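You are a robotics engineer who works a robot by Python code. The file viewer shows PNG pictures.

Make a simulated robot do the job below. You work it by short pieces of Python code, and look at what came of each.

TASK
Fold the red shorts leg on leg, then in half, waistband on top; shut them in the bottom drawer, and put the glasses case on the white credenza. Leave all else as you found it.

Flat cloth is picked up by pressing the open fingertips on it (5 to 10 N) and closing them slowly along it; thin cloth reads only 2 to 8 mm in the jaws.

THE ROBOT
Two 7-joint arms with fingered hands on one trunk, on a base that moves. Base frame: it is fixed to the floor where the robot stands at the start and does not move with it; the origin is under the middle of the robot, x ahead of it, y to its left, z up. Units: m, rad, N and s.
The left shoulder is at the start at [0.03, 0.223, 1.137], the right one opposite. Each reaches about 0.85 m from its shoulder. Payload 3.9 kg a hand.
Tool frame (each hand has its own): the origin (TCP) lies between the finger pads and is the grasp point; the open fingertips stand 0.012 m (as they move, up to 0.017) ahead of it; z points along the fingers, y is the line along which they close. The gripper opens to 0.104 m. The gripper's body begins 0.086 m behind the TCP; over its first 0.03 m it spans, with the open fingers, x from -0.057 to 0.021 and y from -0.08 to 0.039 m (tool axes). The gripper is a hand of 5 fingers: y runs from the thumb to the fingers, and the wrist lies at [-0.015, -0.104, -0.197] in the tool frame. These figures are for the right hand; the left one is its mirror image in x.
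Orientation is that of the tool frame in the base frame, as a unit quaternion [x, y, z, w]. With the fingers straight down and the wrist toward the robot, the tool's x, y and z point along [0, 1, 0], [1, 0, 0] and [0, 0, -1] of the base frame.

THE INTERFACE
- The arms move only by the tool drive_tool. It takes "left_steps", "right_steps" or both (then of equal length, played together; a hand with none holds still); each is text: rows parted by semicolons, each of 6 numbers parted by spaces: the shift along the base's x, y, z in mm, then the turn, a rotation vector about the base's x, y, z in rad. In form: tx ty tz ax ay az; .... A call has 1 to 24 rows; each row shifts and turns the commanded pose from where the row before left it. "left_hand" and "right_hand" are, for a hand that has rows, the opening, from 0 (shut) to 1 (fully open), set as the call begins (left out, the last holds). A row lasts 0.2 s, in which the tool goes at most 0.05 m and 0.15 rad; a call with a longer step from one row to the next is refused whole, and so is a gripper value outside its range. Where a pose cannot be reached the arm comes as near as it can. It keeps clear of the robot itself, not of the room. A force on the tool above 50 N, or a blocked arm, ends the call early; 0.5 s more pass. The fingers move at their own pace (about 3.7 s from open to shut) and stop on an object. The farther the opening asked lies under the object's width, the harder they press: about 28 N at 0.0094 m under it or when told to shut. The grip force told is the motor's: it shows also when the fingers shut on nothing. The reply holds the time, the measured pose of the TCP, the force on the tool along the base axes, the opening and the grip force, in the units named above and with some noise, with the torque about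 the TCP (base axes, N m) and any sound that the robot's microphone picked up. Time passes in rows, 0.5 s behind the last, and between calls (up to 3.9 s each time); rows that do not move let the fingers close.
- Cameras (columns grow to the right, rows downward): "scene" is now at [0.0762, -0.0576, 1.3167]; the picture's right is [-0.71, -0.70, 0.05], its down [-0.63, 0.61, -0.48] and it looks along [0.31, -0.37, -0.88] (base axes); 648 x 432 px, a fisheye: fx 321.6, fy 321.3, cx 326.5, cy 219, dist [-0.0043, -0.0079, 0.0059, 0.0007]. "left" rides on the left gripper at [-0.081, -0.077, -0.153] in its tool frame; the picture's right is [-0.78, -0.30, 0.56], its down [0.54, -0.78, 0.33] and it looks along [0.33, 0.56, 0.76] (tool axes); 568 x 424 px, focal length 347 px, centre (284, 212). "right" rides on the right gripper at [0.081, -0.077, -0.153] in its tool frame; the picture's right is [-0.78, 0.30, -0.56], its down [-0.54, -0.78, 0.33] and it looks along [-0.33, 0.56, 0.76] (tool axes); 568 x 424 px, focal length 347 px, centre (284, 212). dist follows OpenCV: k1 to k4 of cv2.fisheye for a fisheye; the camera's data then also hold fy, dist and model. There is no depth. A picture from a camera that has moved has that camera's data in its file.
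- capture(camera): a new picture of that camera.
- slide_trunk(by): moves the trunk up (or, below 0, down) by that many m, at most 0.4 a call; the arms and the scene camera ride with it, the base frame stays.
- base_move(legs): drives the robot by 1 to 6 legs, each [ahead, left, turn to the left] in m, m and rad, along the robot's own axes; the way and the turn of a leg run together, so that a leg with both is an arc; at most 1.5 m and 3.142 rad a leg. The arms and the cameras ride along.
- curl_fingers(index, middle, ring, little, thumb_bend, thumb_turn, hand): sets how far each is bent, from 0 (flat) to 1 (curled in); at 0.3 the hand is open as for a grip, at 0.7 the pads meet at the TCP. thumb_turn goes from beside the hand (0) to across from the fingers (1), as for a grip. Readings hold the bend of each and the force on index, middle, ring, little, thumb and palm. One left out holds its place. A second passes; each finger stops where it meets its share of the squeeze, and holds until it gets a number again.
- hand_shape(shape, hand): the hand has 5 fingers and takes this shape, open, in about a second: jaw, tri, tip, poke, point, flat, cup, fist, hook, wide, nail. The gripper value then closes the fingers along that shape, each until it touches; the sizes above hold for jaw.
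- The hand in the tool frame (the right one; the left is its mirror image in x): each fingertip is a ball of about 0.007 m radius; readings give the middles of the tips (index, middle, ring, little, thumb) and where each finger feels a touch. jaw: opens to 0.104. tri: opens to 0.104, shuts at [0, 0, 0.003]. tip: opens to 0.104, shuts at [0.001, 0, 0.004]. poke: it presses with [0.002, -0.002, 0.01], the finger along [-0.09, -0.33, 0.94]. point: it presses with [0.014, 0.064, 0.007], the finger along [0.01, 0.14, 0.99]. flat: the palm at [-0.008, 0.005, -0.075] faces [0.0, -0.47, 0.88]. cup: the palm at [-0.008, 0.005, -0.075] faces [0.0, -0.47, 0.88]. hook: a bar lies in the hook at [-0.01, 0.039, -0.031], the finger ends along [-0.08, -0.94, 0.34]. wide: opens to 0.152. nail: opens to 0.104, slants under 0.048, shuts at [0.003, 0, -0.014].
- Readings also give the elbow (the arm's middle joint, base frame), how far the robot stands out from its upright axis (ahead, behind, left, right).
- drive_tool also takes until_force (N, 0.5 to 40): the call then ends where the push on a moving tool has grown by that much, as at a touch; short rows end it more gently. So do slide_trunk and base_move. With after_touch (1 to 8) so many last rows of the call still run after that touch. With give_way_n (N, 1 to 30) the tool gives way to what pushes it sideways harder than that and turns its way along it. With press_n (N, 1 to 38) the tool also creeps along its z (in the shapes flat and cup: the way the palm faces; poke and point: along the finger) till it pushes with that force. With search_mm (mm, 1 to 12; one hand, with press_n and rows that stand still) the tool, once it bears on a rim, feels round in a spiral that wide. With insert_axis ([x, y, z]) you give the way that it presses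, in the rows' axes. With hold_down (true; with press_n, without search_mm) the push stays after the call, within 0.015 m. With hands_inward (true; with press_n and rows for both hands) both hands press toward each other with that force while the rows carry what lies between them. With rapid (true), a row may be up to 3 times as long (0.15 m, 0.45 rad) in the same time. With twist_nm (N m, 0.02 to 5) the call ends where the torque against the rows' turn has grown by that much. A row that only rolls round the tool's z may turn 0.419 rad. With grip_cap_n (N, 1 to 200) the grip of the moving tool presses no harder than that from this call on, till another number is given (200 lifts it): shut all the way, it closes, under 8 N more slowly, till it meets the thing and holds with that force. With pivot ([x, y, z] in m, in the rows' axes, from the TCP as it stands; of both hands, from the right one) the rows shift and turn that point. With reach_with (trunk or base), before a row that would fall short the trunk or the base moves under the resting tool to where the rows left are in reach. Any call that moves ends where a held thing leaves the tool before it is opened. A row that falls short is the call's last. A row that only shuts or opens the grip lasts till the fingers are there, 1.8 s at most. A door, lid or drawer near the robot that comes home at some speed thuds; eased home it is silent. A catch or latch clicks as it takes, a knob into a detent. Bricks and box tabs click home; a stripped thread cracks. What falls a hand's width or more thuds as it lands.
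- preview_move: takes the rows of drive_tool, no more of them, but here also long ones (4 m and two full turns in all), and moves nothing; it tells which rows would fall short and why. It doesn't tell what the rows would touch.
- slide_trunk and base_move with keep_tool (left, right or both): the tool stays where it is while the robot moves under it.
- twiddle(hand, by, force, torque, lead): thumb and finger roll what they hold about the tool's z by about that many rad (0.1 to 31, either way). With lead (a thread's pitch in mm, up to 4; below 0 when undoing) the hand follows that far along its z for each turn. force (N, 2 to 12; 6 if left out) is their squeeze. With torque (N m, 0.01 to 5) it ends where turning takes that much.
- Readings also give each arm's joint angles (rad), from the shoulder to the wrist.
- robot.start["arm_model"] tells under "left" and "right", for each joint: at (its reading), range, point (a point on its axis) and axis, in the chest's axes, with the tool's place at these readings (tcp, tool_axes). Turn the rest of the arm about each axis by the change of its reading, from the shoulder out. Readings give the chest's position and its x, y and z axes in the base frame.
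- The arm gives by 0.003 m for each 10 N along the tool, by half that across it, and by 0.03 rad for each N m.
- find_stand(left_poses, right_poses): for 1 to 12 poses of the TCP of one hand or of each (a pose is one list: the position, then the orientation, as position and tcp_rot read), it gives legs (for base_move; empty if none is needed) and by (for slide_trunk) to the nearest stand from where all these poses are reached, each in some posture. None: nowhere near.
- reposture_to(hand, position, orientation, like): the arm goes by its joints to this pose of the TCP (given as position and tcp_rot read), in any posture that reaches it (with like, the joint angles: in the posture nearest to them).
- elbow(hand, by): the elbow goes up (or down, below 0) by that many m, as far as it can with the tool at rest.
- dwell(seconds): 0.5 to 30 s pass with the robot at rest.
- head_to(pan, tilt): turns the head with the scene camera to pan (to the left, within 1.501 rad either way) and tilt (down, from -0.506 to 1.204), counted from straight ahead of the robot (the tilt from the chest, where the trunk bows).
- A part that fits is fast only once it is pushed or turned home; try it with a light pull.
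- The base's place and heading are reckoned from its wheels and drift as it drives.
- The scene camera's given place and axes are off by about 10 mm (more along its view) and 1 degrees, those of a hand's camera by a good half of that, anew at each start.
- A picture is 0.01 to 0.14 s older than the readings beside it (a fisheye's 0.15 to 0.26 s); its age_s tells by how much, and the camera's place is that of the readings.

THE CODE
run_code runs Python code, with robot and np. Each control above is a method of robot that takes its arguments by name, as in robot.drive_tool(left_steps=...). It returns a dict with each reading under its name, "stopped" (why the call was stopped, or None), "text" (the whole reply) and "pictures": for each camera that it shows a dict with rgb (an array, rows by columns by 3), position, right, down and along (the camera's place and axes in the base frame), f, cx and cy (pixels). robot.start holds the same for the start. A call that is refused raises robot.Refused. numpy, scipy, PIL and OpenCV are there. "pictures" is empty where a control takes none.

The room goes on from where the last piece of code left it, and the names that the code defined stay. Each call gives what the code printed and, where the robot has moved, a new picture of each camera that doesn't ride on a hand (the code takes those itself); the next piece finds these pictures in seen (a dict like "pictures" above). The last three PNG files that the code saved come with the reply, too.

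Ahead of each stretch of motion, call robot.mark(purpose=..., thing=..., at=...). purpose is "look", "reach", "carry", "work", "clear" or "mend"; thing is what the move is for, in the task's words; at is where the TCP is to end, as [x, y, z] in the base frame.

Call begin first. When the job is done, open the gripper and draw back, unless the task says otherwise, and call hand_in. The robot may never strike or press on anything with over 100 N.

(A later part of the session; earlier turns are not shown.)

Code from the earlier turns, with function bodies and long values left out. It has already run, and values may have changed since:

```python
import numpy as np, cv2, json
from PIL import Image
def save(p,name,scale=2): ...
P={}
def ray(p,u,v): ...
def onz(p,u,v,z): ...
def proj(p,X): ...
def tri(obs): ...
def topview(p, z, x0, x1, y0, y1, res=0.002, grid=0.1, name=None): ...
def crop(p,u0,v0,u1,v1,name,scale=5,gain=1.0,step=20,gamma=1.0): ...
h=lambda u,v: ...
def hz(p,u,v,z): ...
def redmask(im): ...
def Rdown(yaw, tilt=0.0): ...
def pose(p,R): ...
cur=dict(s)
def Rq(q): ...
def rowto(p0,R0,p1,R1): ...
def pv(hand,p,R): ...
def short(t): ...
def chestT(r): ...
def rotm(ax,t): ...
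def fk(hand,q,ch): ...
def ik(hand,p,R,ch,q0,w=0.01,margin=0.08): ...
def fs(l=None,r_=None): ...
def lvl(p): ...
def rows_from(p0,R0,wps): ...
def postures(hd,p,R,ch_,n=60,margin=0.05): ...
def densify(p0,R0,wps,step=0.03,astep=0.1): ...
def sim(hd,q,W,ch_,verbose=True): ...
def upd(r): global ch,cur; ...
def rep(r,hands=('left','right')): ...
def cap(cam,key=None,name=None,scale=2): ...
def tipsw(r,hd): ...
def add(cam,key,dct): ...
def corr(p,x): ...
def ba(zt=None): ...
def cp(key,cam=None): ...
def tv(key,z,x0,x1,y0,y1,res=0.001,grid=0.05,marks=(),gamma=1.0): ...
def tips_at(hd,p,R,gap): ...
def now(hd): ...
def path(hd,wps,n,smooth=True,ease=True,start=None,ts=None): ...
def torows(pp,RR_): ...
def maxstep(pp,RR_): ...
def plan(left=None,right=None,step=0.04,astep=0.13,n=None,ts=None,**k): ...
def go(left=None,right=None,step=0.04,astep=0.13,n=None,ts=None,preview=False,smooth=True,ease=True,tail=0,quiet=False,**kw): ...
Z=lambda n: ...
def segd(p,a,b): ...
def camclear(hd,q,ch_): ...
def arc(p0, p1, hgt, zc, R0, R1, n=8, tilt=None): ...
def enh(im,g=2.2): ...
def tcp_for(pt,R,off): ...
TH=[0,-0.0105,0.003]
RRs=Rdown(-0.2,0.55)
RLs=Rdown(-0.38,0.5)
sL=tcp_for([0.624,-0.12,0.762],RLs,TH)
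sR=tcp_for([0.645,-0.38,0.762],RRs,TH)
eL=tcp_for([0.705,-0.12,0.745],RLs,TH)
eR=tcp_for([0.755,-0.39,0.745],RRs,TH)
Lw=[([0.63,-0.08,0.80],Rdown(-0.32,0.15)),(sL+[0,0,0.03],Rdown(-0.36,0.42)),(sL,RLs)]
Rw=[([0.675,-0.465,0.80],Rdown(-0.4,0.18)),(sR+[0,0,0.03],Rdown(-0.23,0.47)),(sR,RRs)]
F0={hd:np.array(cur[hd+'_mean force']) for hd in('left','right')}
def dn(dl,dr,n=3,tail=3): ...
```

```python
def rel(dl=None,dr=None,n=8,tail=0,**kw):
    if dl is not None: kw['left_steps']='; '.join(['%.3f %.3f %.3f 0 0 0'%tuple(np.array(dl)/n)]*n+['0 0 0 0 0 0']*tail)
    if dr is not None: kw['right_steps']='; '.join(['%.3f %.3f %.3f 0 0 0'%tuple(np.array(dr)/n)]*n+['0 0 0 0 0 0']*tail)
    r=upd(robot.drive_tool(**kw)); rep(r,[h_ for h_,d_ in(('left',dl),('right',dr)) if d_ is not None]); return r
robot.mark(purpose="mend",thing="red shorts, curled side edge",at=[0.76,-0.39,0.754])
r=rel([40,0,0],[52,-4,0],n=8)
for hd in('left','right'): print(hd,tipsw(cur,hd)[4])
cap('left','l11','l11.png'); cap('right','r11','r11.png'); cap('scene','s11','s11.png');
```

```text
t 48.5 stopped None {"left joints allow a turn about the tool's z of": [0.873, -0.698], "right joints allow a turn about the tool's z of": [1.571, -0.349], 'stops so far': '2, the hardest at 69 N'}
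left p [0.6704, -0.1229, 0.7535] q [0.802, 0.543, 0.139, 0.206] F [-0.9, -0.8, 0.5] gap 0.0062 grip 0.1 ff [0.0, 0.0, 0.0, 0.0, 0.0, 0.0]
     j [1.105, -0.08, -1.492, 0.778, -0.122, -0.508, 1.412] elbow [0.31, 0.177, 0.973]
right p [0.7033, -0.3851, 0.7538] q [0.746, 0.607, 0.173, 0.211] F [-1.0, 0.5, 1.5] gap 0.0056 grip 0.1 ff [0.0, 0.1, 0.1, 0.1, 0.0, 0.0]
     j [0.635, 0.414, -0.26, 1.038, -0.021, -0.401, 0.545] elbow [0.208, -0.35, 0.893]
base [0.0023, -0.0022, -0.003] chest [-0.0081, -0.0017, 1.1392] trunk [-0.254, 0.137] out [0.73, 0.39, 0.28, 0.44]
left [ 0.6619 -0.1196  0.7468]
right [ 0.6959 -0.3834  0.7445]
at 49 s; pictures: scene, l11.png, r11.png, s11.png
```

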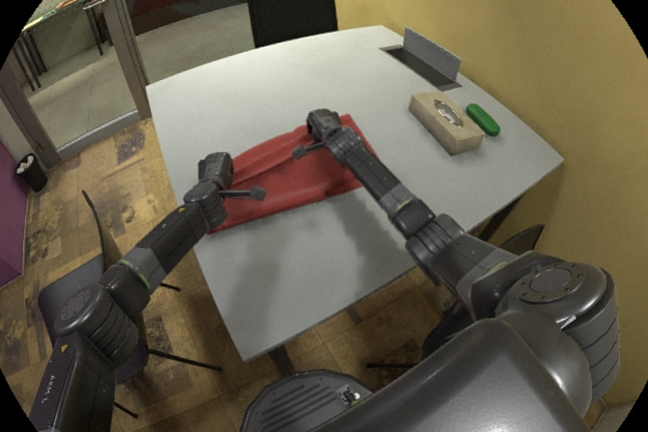

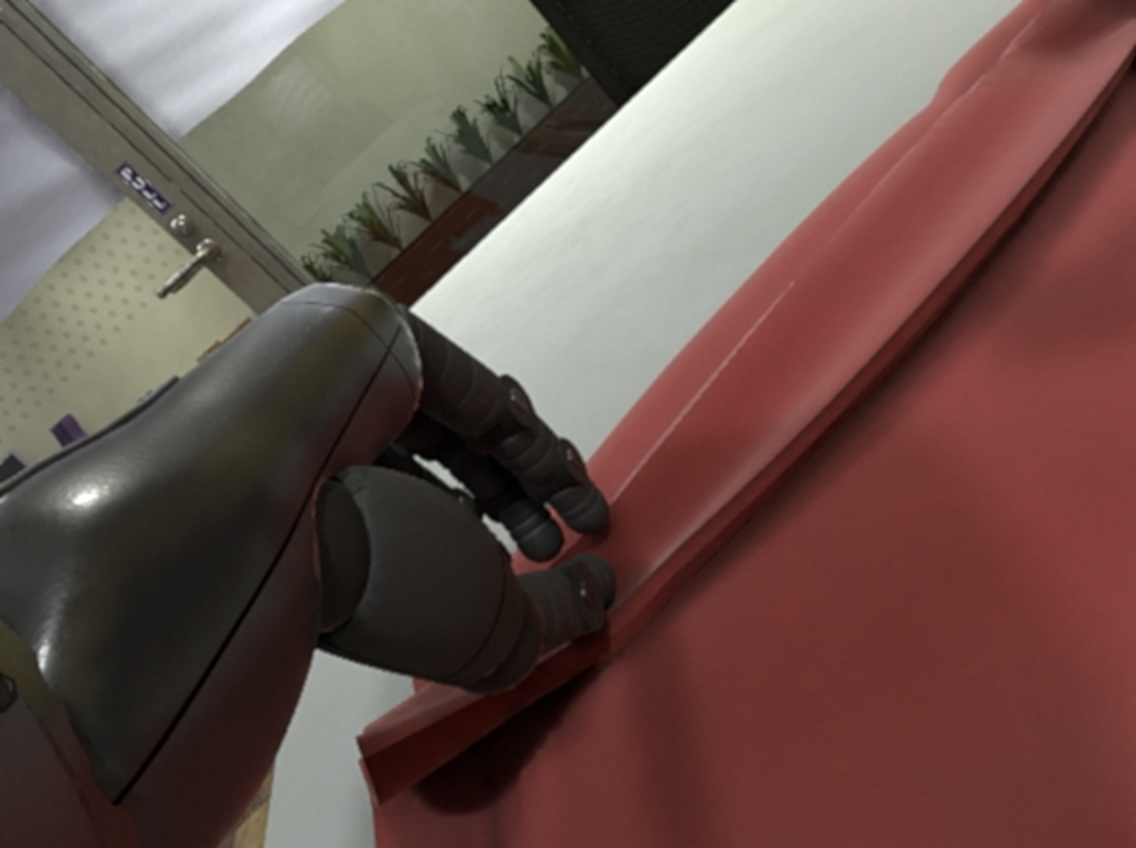

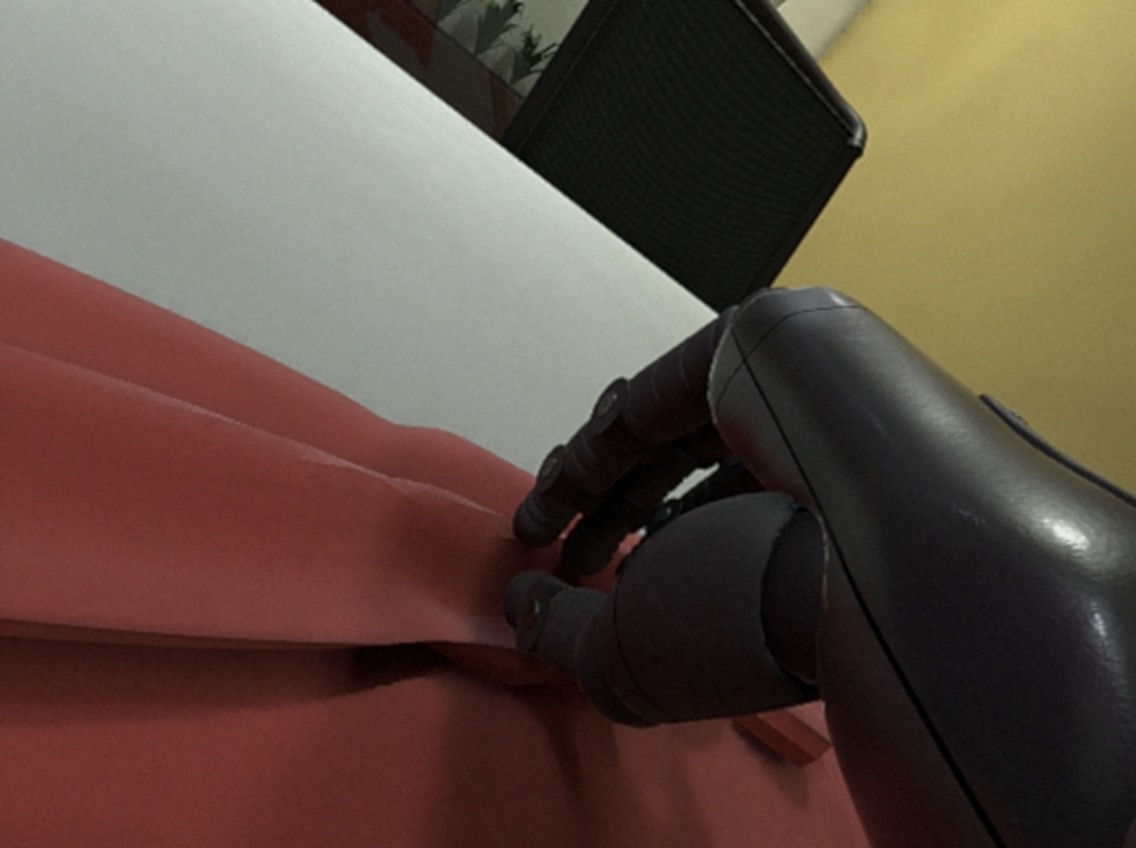

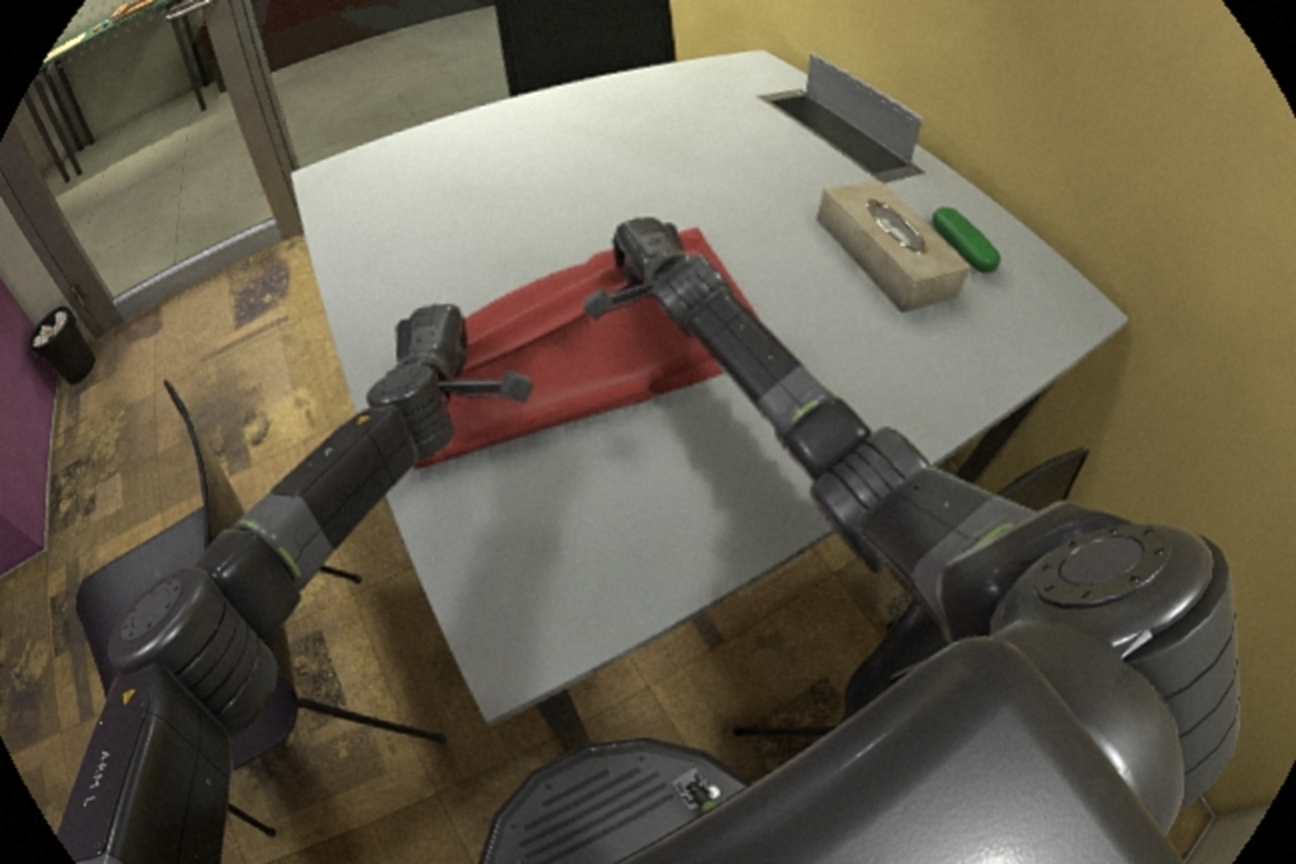

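```python
def tv3(sk,lk,rk,z=0.742,box=(0.42,0.86,-0.58,0.04)):
    A=enh(tv(sk,z,*box,res=0.001)); w=A.shape[1]
    Lm=enh(tv(lk,z,*box,res=0.001)); Rm=enh(tv(rk,z,*box,res=0.001))
    return np.hstack([A,Lm,Rm])
Image.fromarray(np.vstack([tv3('s8','l10','r10'),tv3('s11','l11','r11')])).save('top.png')
```

```text
at 49 s; pictures: top.png
```

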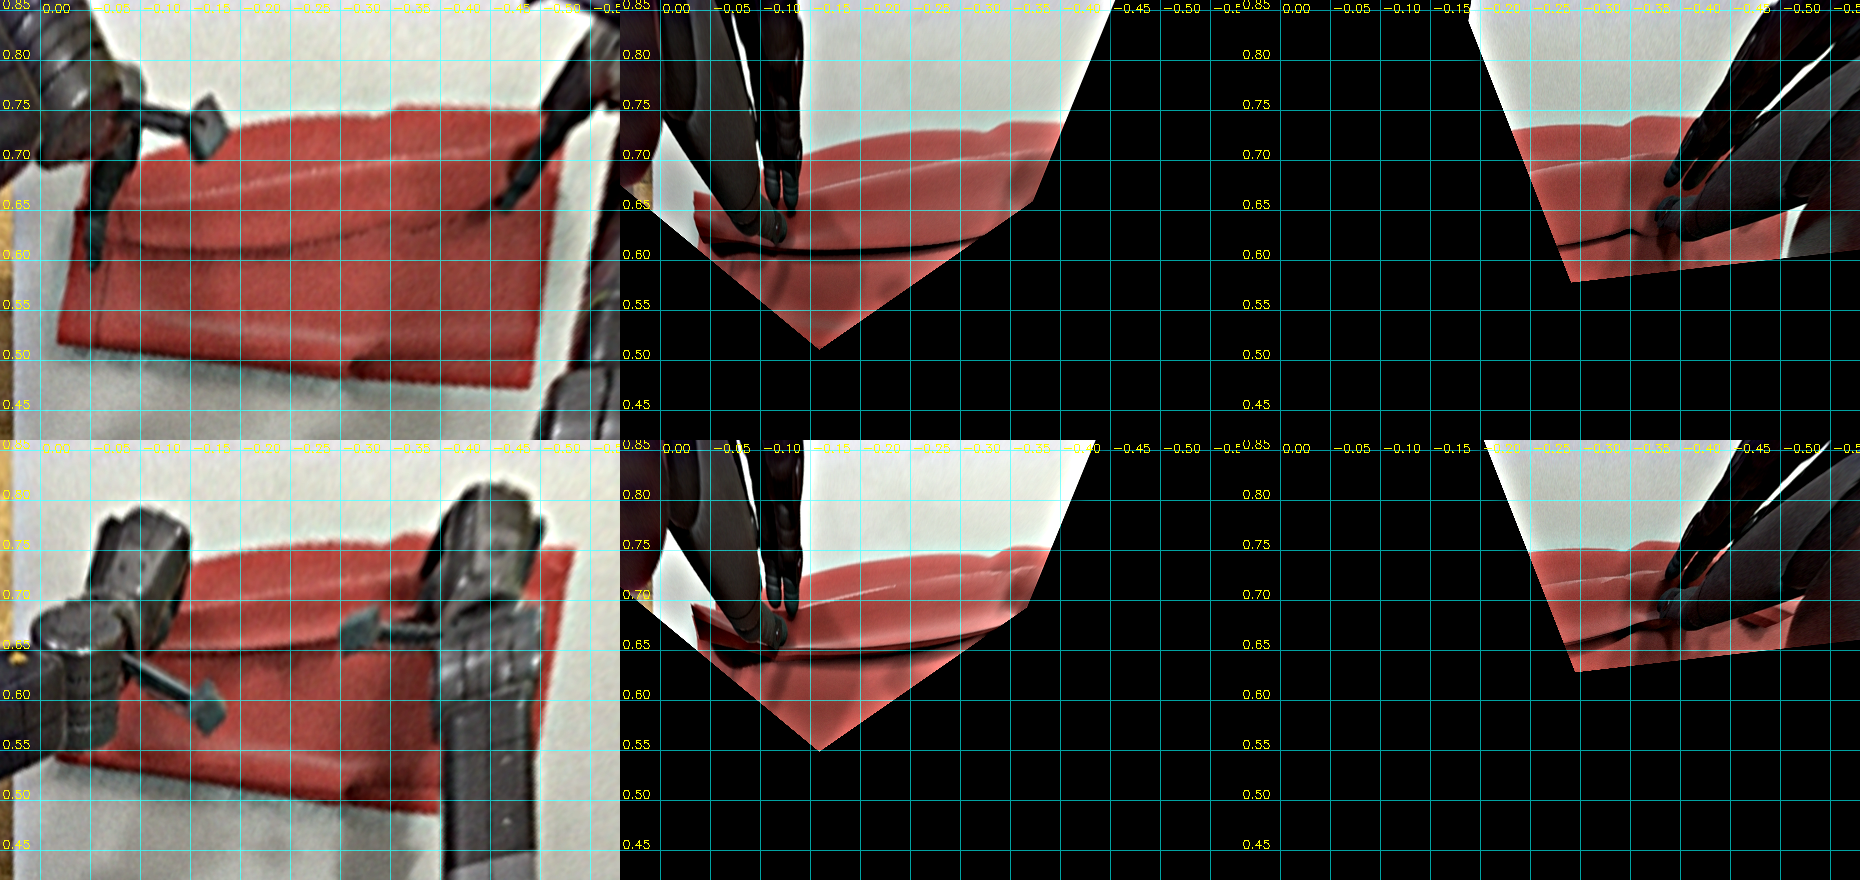

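```python
THL=np.array(cur['left_fingertips'][4]); THR=np.array(cur['right_fingertips'][4])
RLs=Rdown(-0.38,0.55); RRs=Rdown(-0.2,0.6)
def tl(p): return (tcp_for(p,RLs,TH),RLs)
def tr(p): return (tcp_for(p,RRs,TH),RRs)
Lw=[tl([0.660,-0.119,0.768]),tl([0.630,-0.112,0.768]),tl([0.622,-0.11,0.747])]
Rw=[tr([0.694,-0.382,0.768]),tr([0.655,-0.362,0.768]),tr([0.645,-0.36,0.747])]
robot.mark(purpose="mend",thing="red shorts, curled side edge",at=list(map(float,Rw[-1][0])))
r=go(Lw,Rw,ts=[0,.3,.7,1],n=9,tail=3)
for hd in('left','right'): print(hd,tipsw(cur,hd)[4])
cap('left','l12','l12.png'); cap('right','r12','r12.png'); cap('scene','s12');
Image.fromarray(tv3('s12','l12','r12')).save('top.png')
```

```text
t 51.1 stopped None {'left_mean force': [-0.5, -0.83, 0.02], 'right_mean force': [-0.21, 0.21, 0.14], "left joints allow a turn about the tool's z of": [1.571, -1.047], "right joints allow a turn about the tool's z of": [2.967, -0.698], 'stops so far': '2, the hardest at 69 N'}
left p [0.6288, -0.1123, 0.754] q [0.798, 0.539, 0.152, 0.223] F [-0.6, -0.8, 0.0] gap 0.0034 grip 0.0 ff [0.0, 0.1, 0.1, 0.0, 0.1, 0.1]
     j [1.031, 0.058, -1.485, 1.087, -0.257, -0.672, 1.475] elbow [0.3, 0.222, 0.95]
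right p [0.6521, -0.361, 0.7548] q [0.74, 0.606, 0.184, 0.228] F [-0.3, 0.2, 0.2] gap 0.0059 grip 0.1 ff [0.1, 0.1, 0.0, 0.1, 0.0, 0.0]
     j [0.419, 0.405, -0.182, 1.344, -0.148, -0.48, 0.621] elbow [0.1521, -0.349, 0.859]
base [0.0023, -0.0022, -0.003] chest [-0.008, -0.0016, 1.1387] trunk [-0.254, 0.137] out [0.68, 0.39, 0.29, 0.42]
left [ 0.622  -0.1091  0.7459]
right [ 0.6451 -0.3594  0.7452]
at 51 s; pictures: scene, l12.png, r12.png, top.png
```

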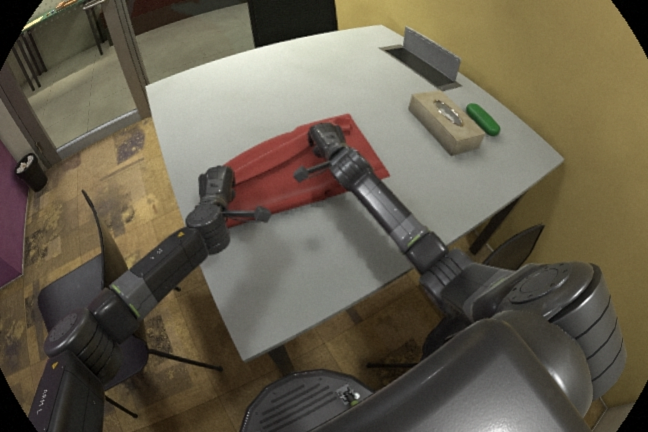

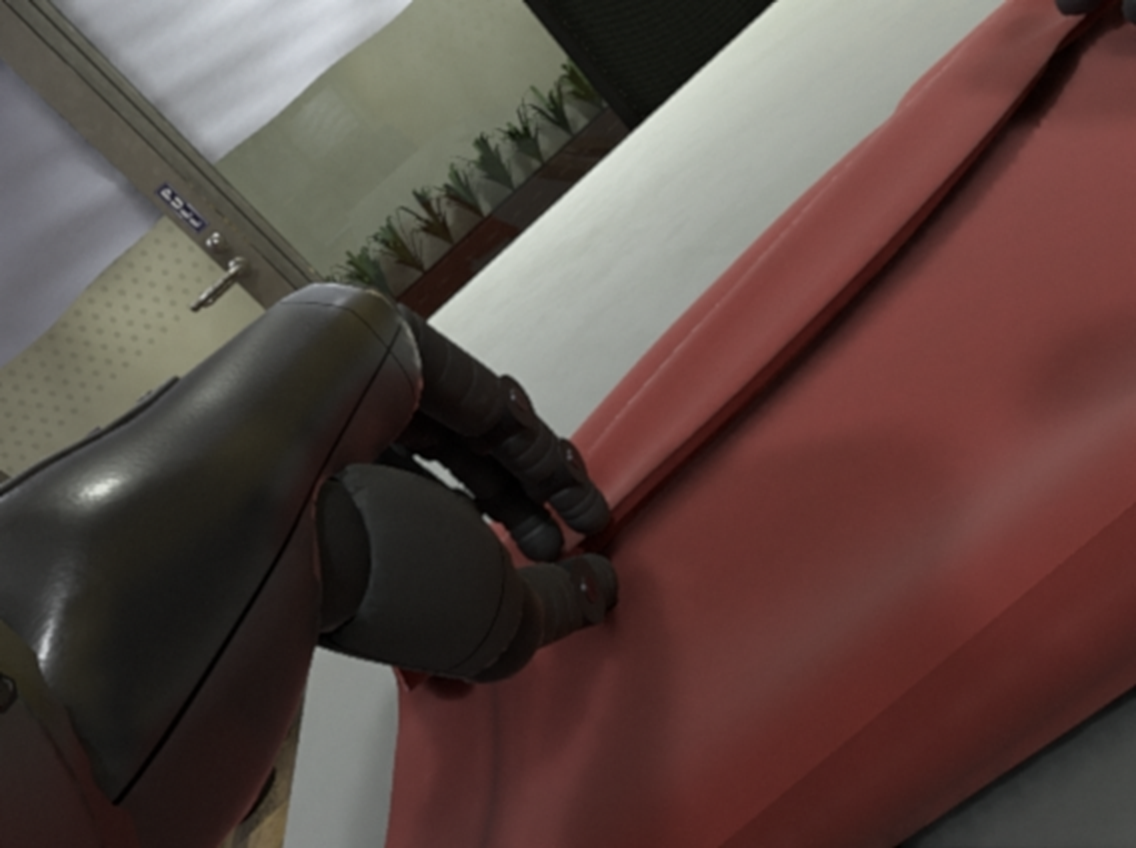

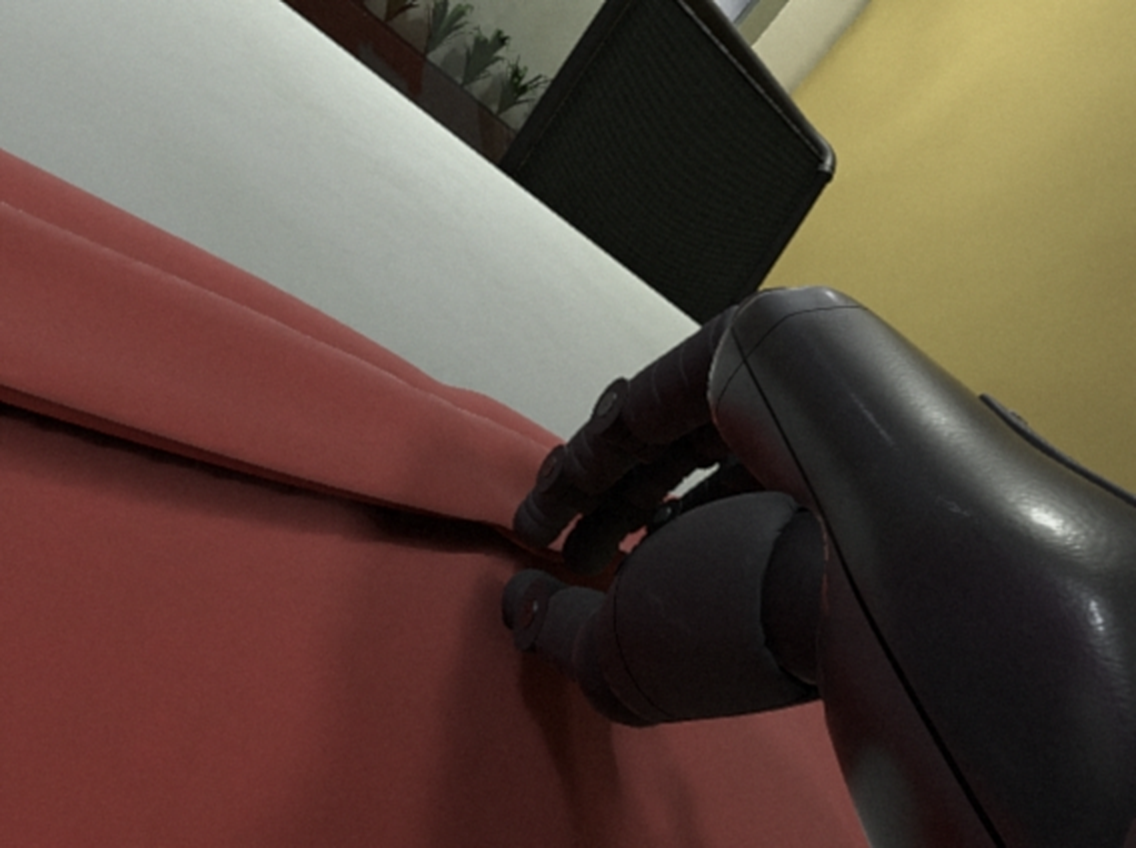

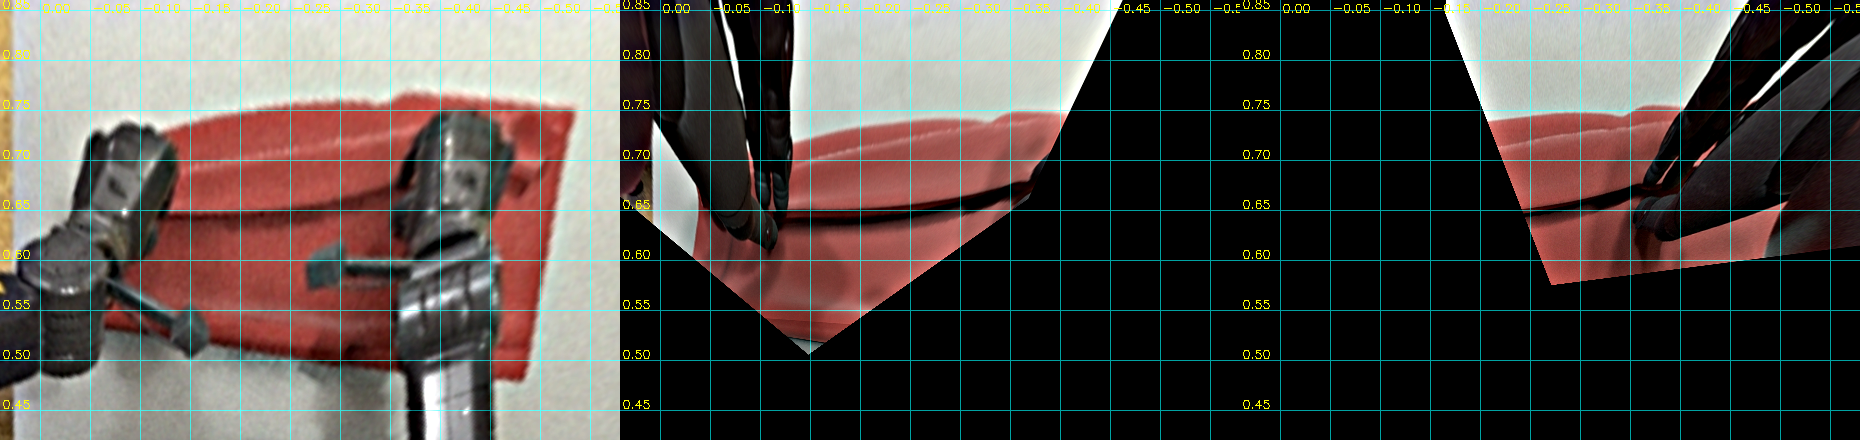

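```python
robot.mark(purpose="mend",thing="red shorts, curled side edge",at=[0.695,-0.357,0.754])
for hd in('left','right'):
    r=upd(robot.curl_fingers(index=0.15,middle=0.15,ring=0.15,little=0.15,hand=hd)); print(r['stopped'],tipsw(cur,hd).round(3).tolist())
r=rel([30,6,-1.5],[40,8,-0.5],n=8,tail=2)
for hd in('left','right'): print(hd,tipsw(cur,hd)[4])
cap('left','l13','l13.png'); cap('right','r13','r13.png'); cap('scene','s13');
Image.fromarray(tv3('s13','l13','r13')).save('top.png')
```

```text
None [[0.655, -0.129, 0.765], [0.663, -0.114, 0.762], [0.667, -0.098, 0.767], [0.665, -0.081, 0.781], [0.622, -0.109, 0.746]]
None [[0.684, -0.362, 0.768], [0.683, -0.379, 0.765], [0.677, -0.394, 0.769], [0.666, -0.405, 0.785], [0.645, -0.36, 0.745]]
t 56.3 stopped None {'left_mean force': [-0.7, -0.92, -0.04], 'right_mean force': [-0.36, 0.1, -0.06], "left joints allow a turn about the tool's z of": [1.222, -0.873], "right joints allow a turn about the tool's z of": [1.92, -0.524], 'stops so far': '2, the hardest at 69 N'}
left p [0.6596, -0.1056, 0.7527] q [0.798, 0.539, 0.152, 0.223] F [-0.7, -0.8, -0.1] gap 0.0694 grip 0.0 ff [0.0, 0.0, 0.0, 0.1, 0.1, 0.0]
     j [1.058, 0.012, -1.463, 0.929, -0.248, -0.557, 1.471] elbow [0.305, 0.207, 0.958]
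right p [0.6922, -0.3533, 0.7543] q [0.739, 0.605, 0.186, 0.231] F [-0.4, 0.1, -0.1] gap 0.0663 grip 0.0 ff [0.1, 0.0, 0.0, 0.0, 0.0, 0.0]
     j [0.552, 0.342, -0.197, 1.154, -0.185, -0.415, 0.607] elbow [0.191, -0.329, 0.871]
base [0.0023, -0.0022, -0.003] chest [-0.0077, -0.0016, 1.1387] trunk [-0.254, 0.137] out [0.77, 0.39, 0.28, 0.42]
left [ 0.6528 -0.1024  0.7446]
right [ 0.6853 -0.3517  0.7447]
at 56 s; pictures: scene, l13.png, r13.png, top.png
```

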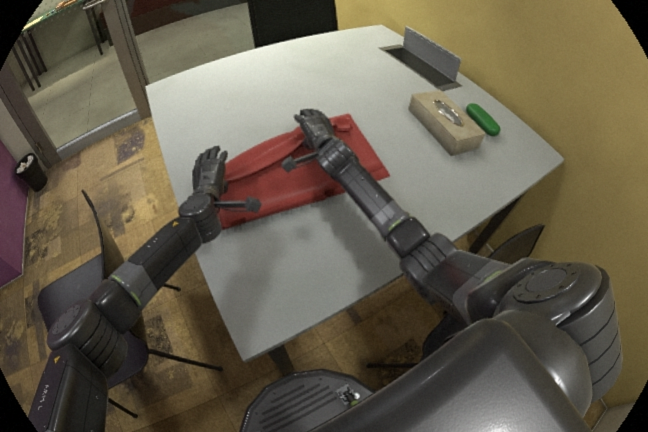

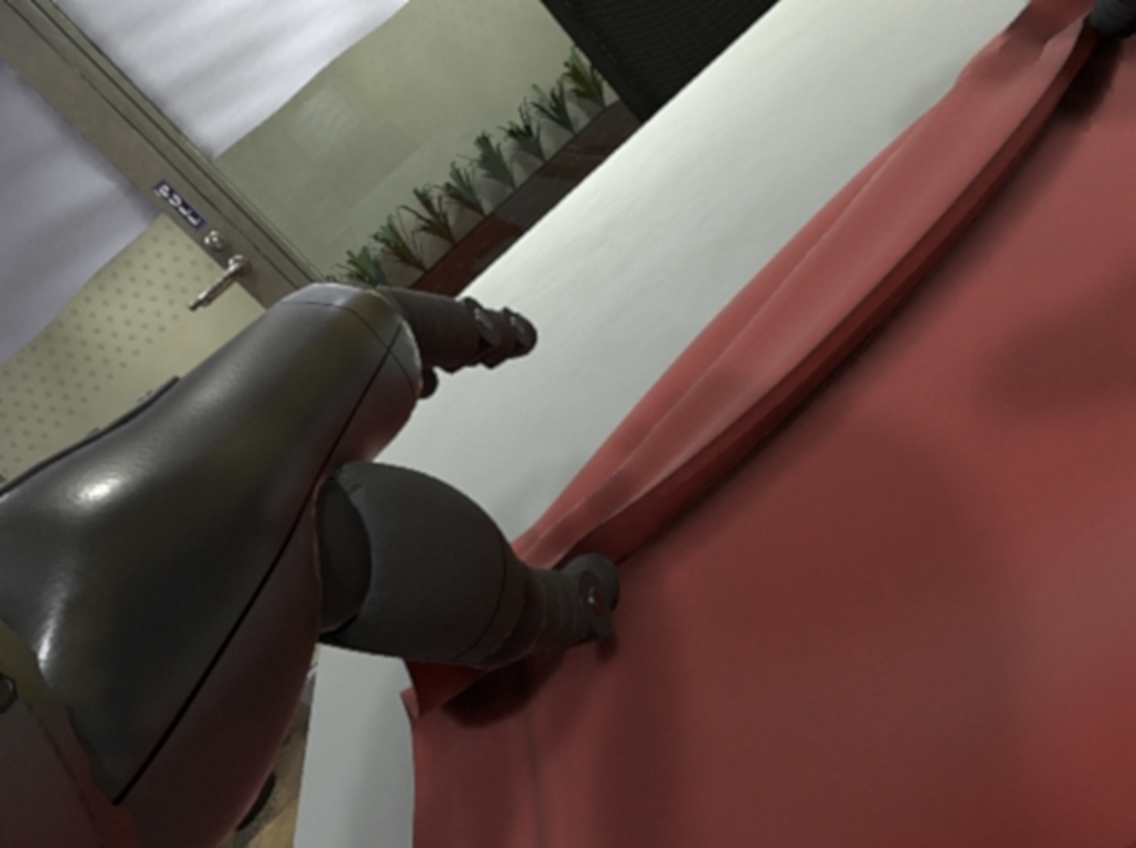

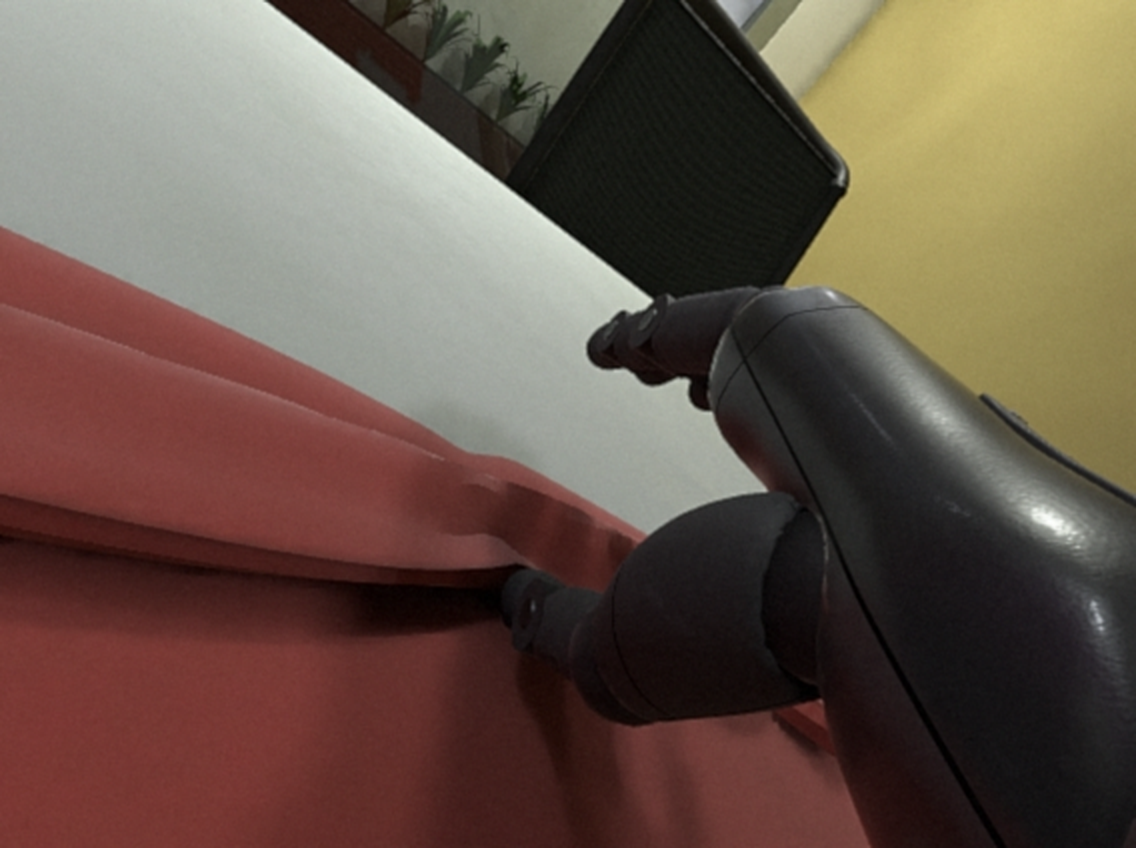

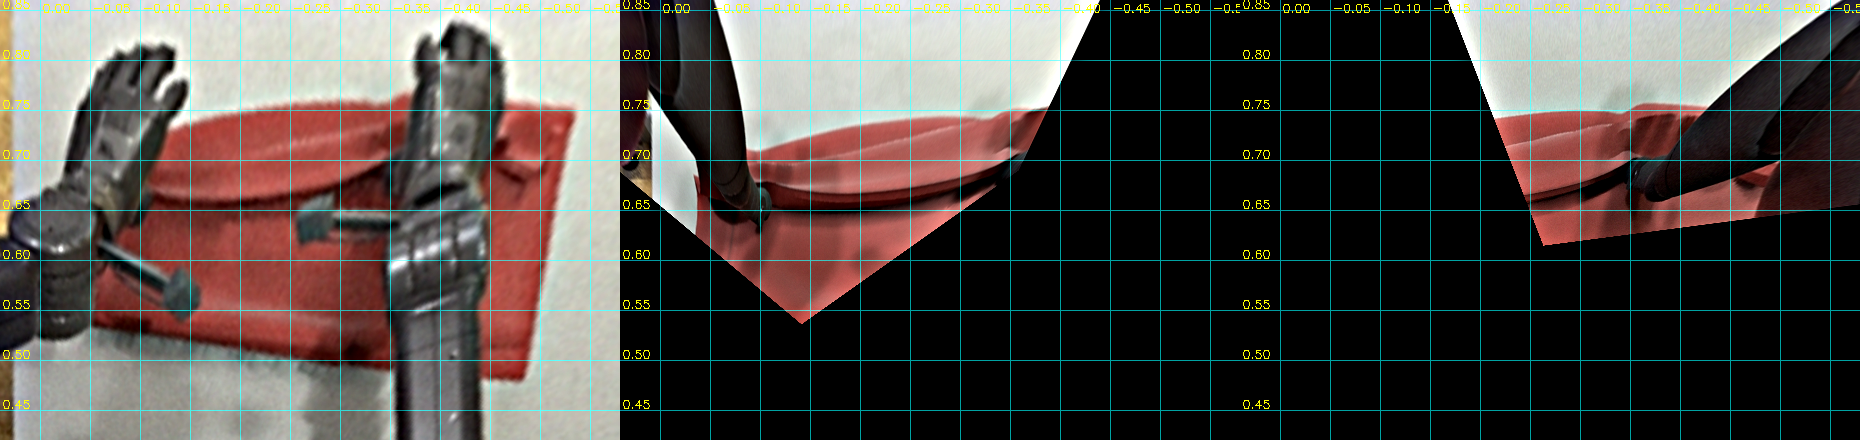

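```python
Lw=[tl([0.672,-0.103,0.748]),tl([0.695,-0.103,0.757]),tl([0.720,-0.103,0.762])]
Rw=[tr([0.708,-0.352,0.749]),tr([0.738,-0.352,0.761]),tr([0.772,-0.352,0.766])]
t=go(Lw,Rw,ts=[0,.3,.62,1],n=14,preview=True)
robot.mark(purpose="mend",thing="red shorts, curled side edge",at=list(map(float,Rw[-1][0])))
r=go(Lw,Rw,ts=[0,.3,.62,1],n=14,tail=2)
for hd in('left','right'): print(hd,tipsw(cur,hd)[4])
cap('left','l14','l14.png'); cap('right','r14','r14.png'); cap('scene','s14');
Image.fromarray(tv3('s14','l14','r14')).save('top.png')
```

```text
14 rows: ['every row is in reach']
t 60.5 stopped None {'left_mean force': [-0.62, -0.81, -0.08], 'right_mean force': [-0.42, 0.12, -0.13], "left joints allow a turn about the tool's z of": [0.175, -0.349], "right joints allow a turn about the tool's z of": [0.0, 0.0], 'stops so far': '2, the hardest at 69 N'}
left p [0.7266, -0.1065, 0.7704] q [0.795, 0.542, 0.154, 0.226] F [-0.5, -0.7, -0.2] gap 0.0716 grip 0.1 ff [0.0, 0.1, 0.0, 0.0, 0.0, 0.0]
     j [1.159, -0.234, -1.396, 0.353, -0.272, -0.234, 1.492] elbow [0.31, 0.128, 0.994]
right p [0.7801, -0.3529, 0.774] q [0.74, 0.604, 0.189, 0.228] F [-0.6, 0.0, -0.2] gap 0.0775 grip 0.1 ff [0.1, 0.1, 0.0, 0.0, 0.0, 0.0]
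     j [0.937, 0.234, -0.209, 0.56, -0.239, -0.197, 0.579] elbow [0.286, -0.295, 0.945]
base [0.0023, -0.0022, -0.003] chest [-0.0068, -0.0016, 1.1387] trunk [-0.254, 0.137] out [0.86, 0.39, 0.29, 0.42]
left [ 0.7198 -0.1034  0.7623]
right [ 0.7732 -0.3512  0.7644]
at 61 s; pictures: scene, l14.png, r14.png, top.png
```

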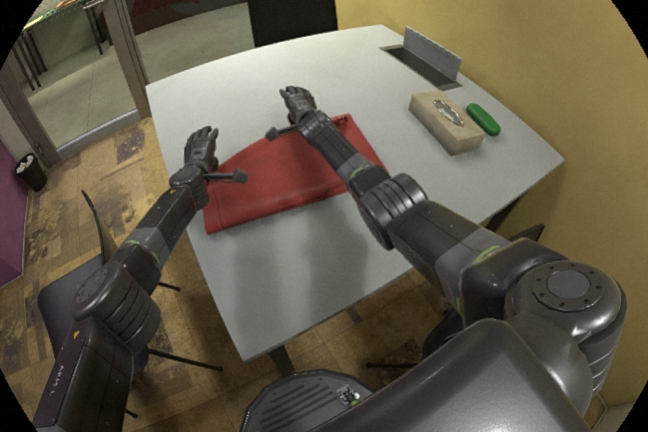

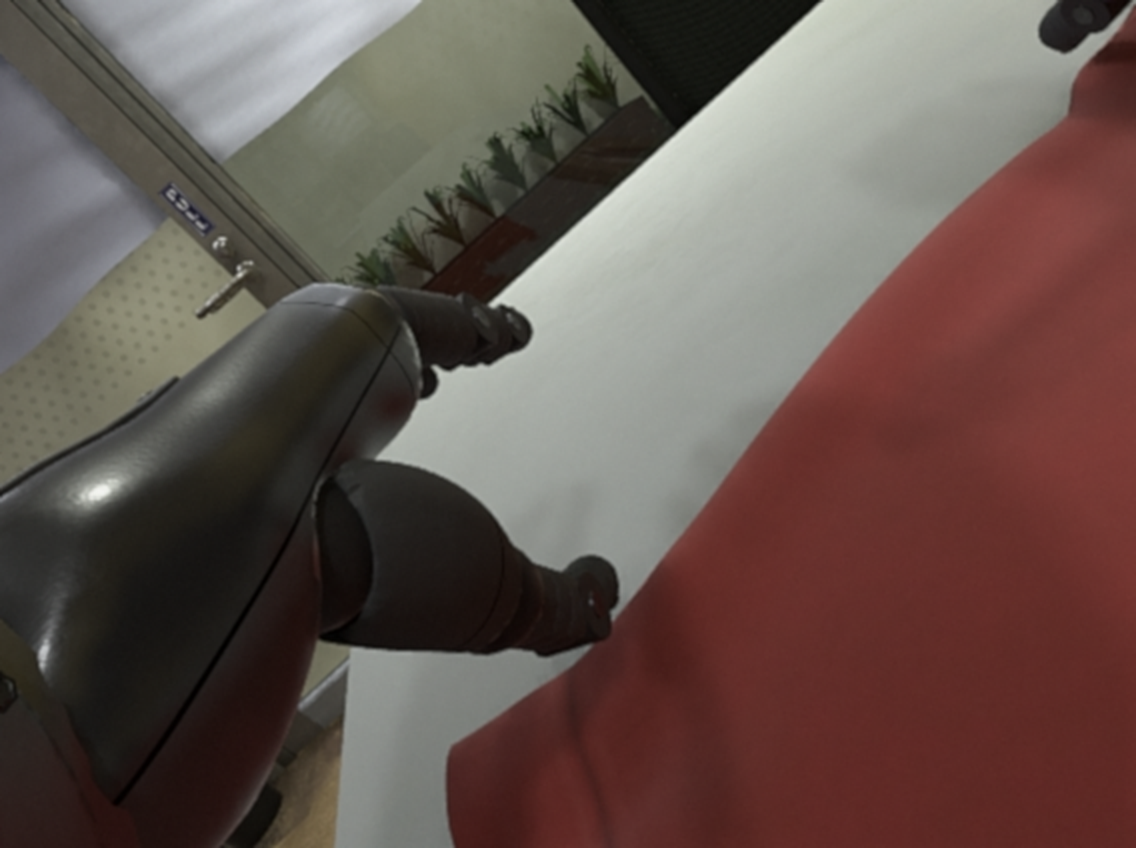

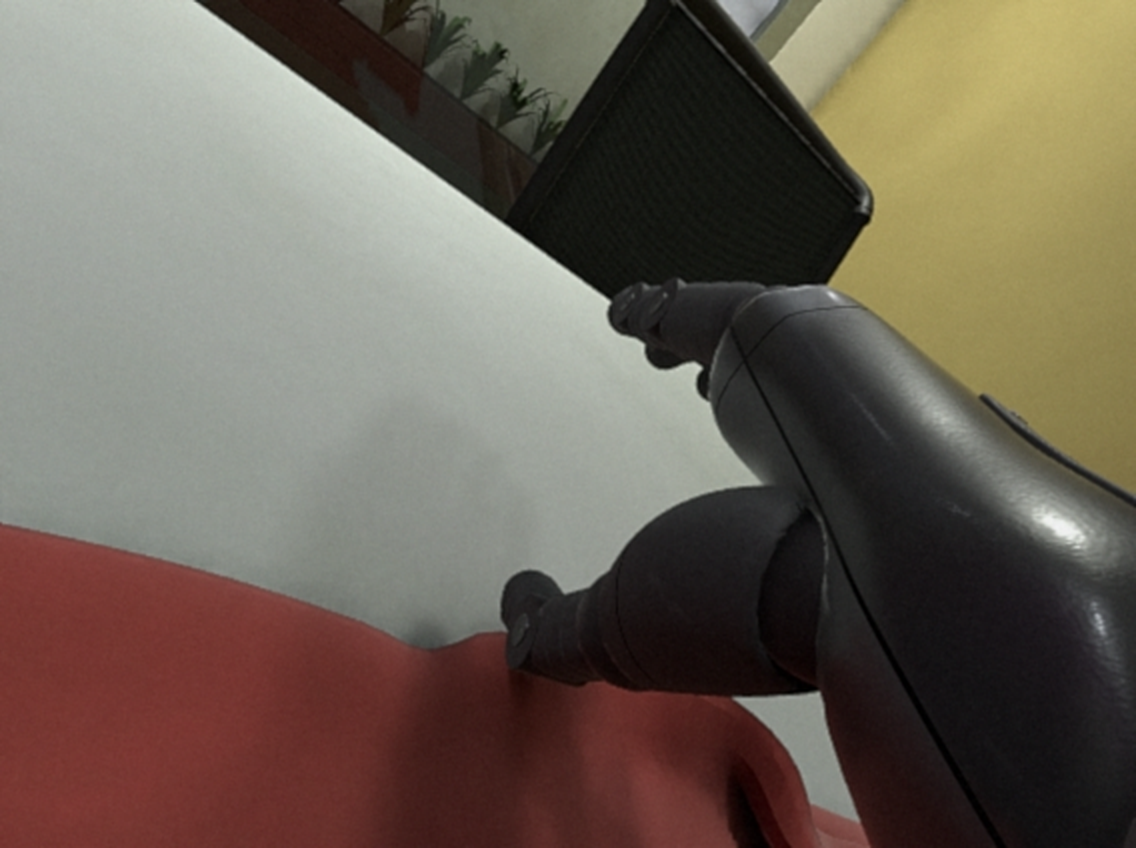

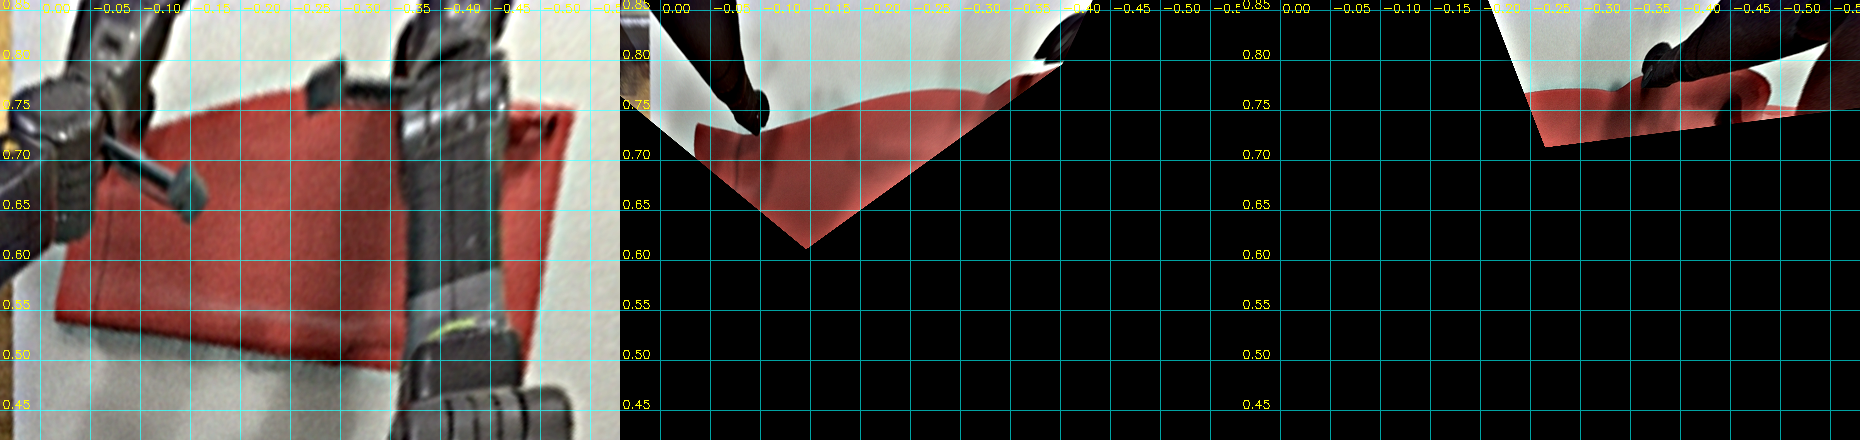

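```python
crop(P['s14'],310,95,400,185,'c1.png',scale=10,step=10,gain=1.3)
crop(P['s13'],310,95,400,185,'c2.png',scale=10,step=10,gain=1.3)
```

```text
at 61 s; pictures: c1.png, c2.png
```

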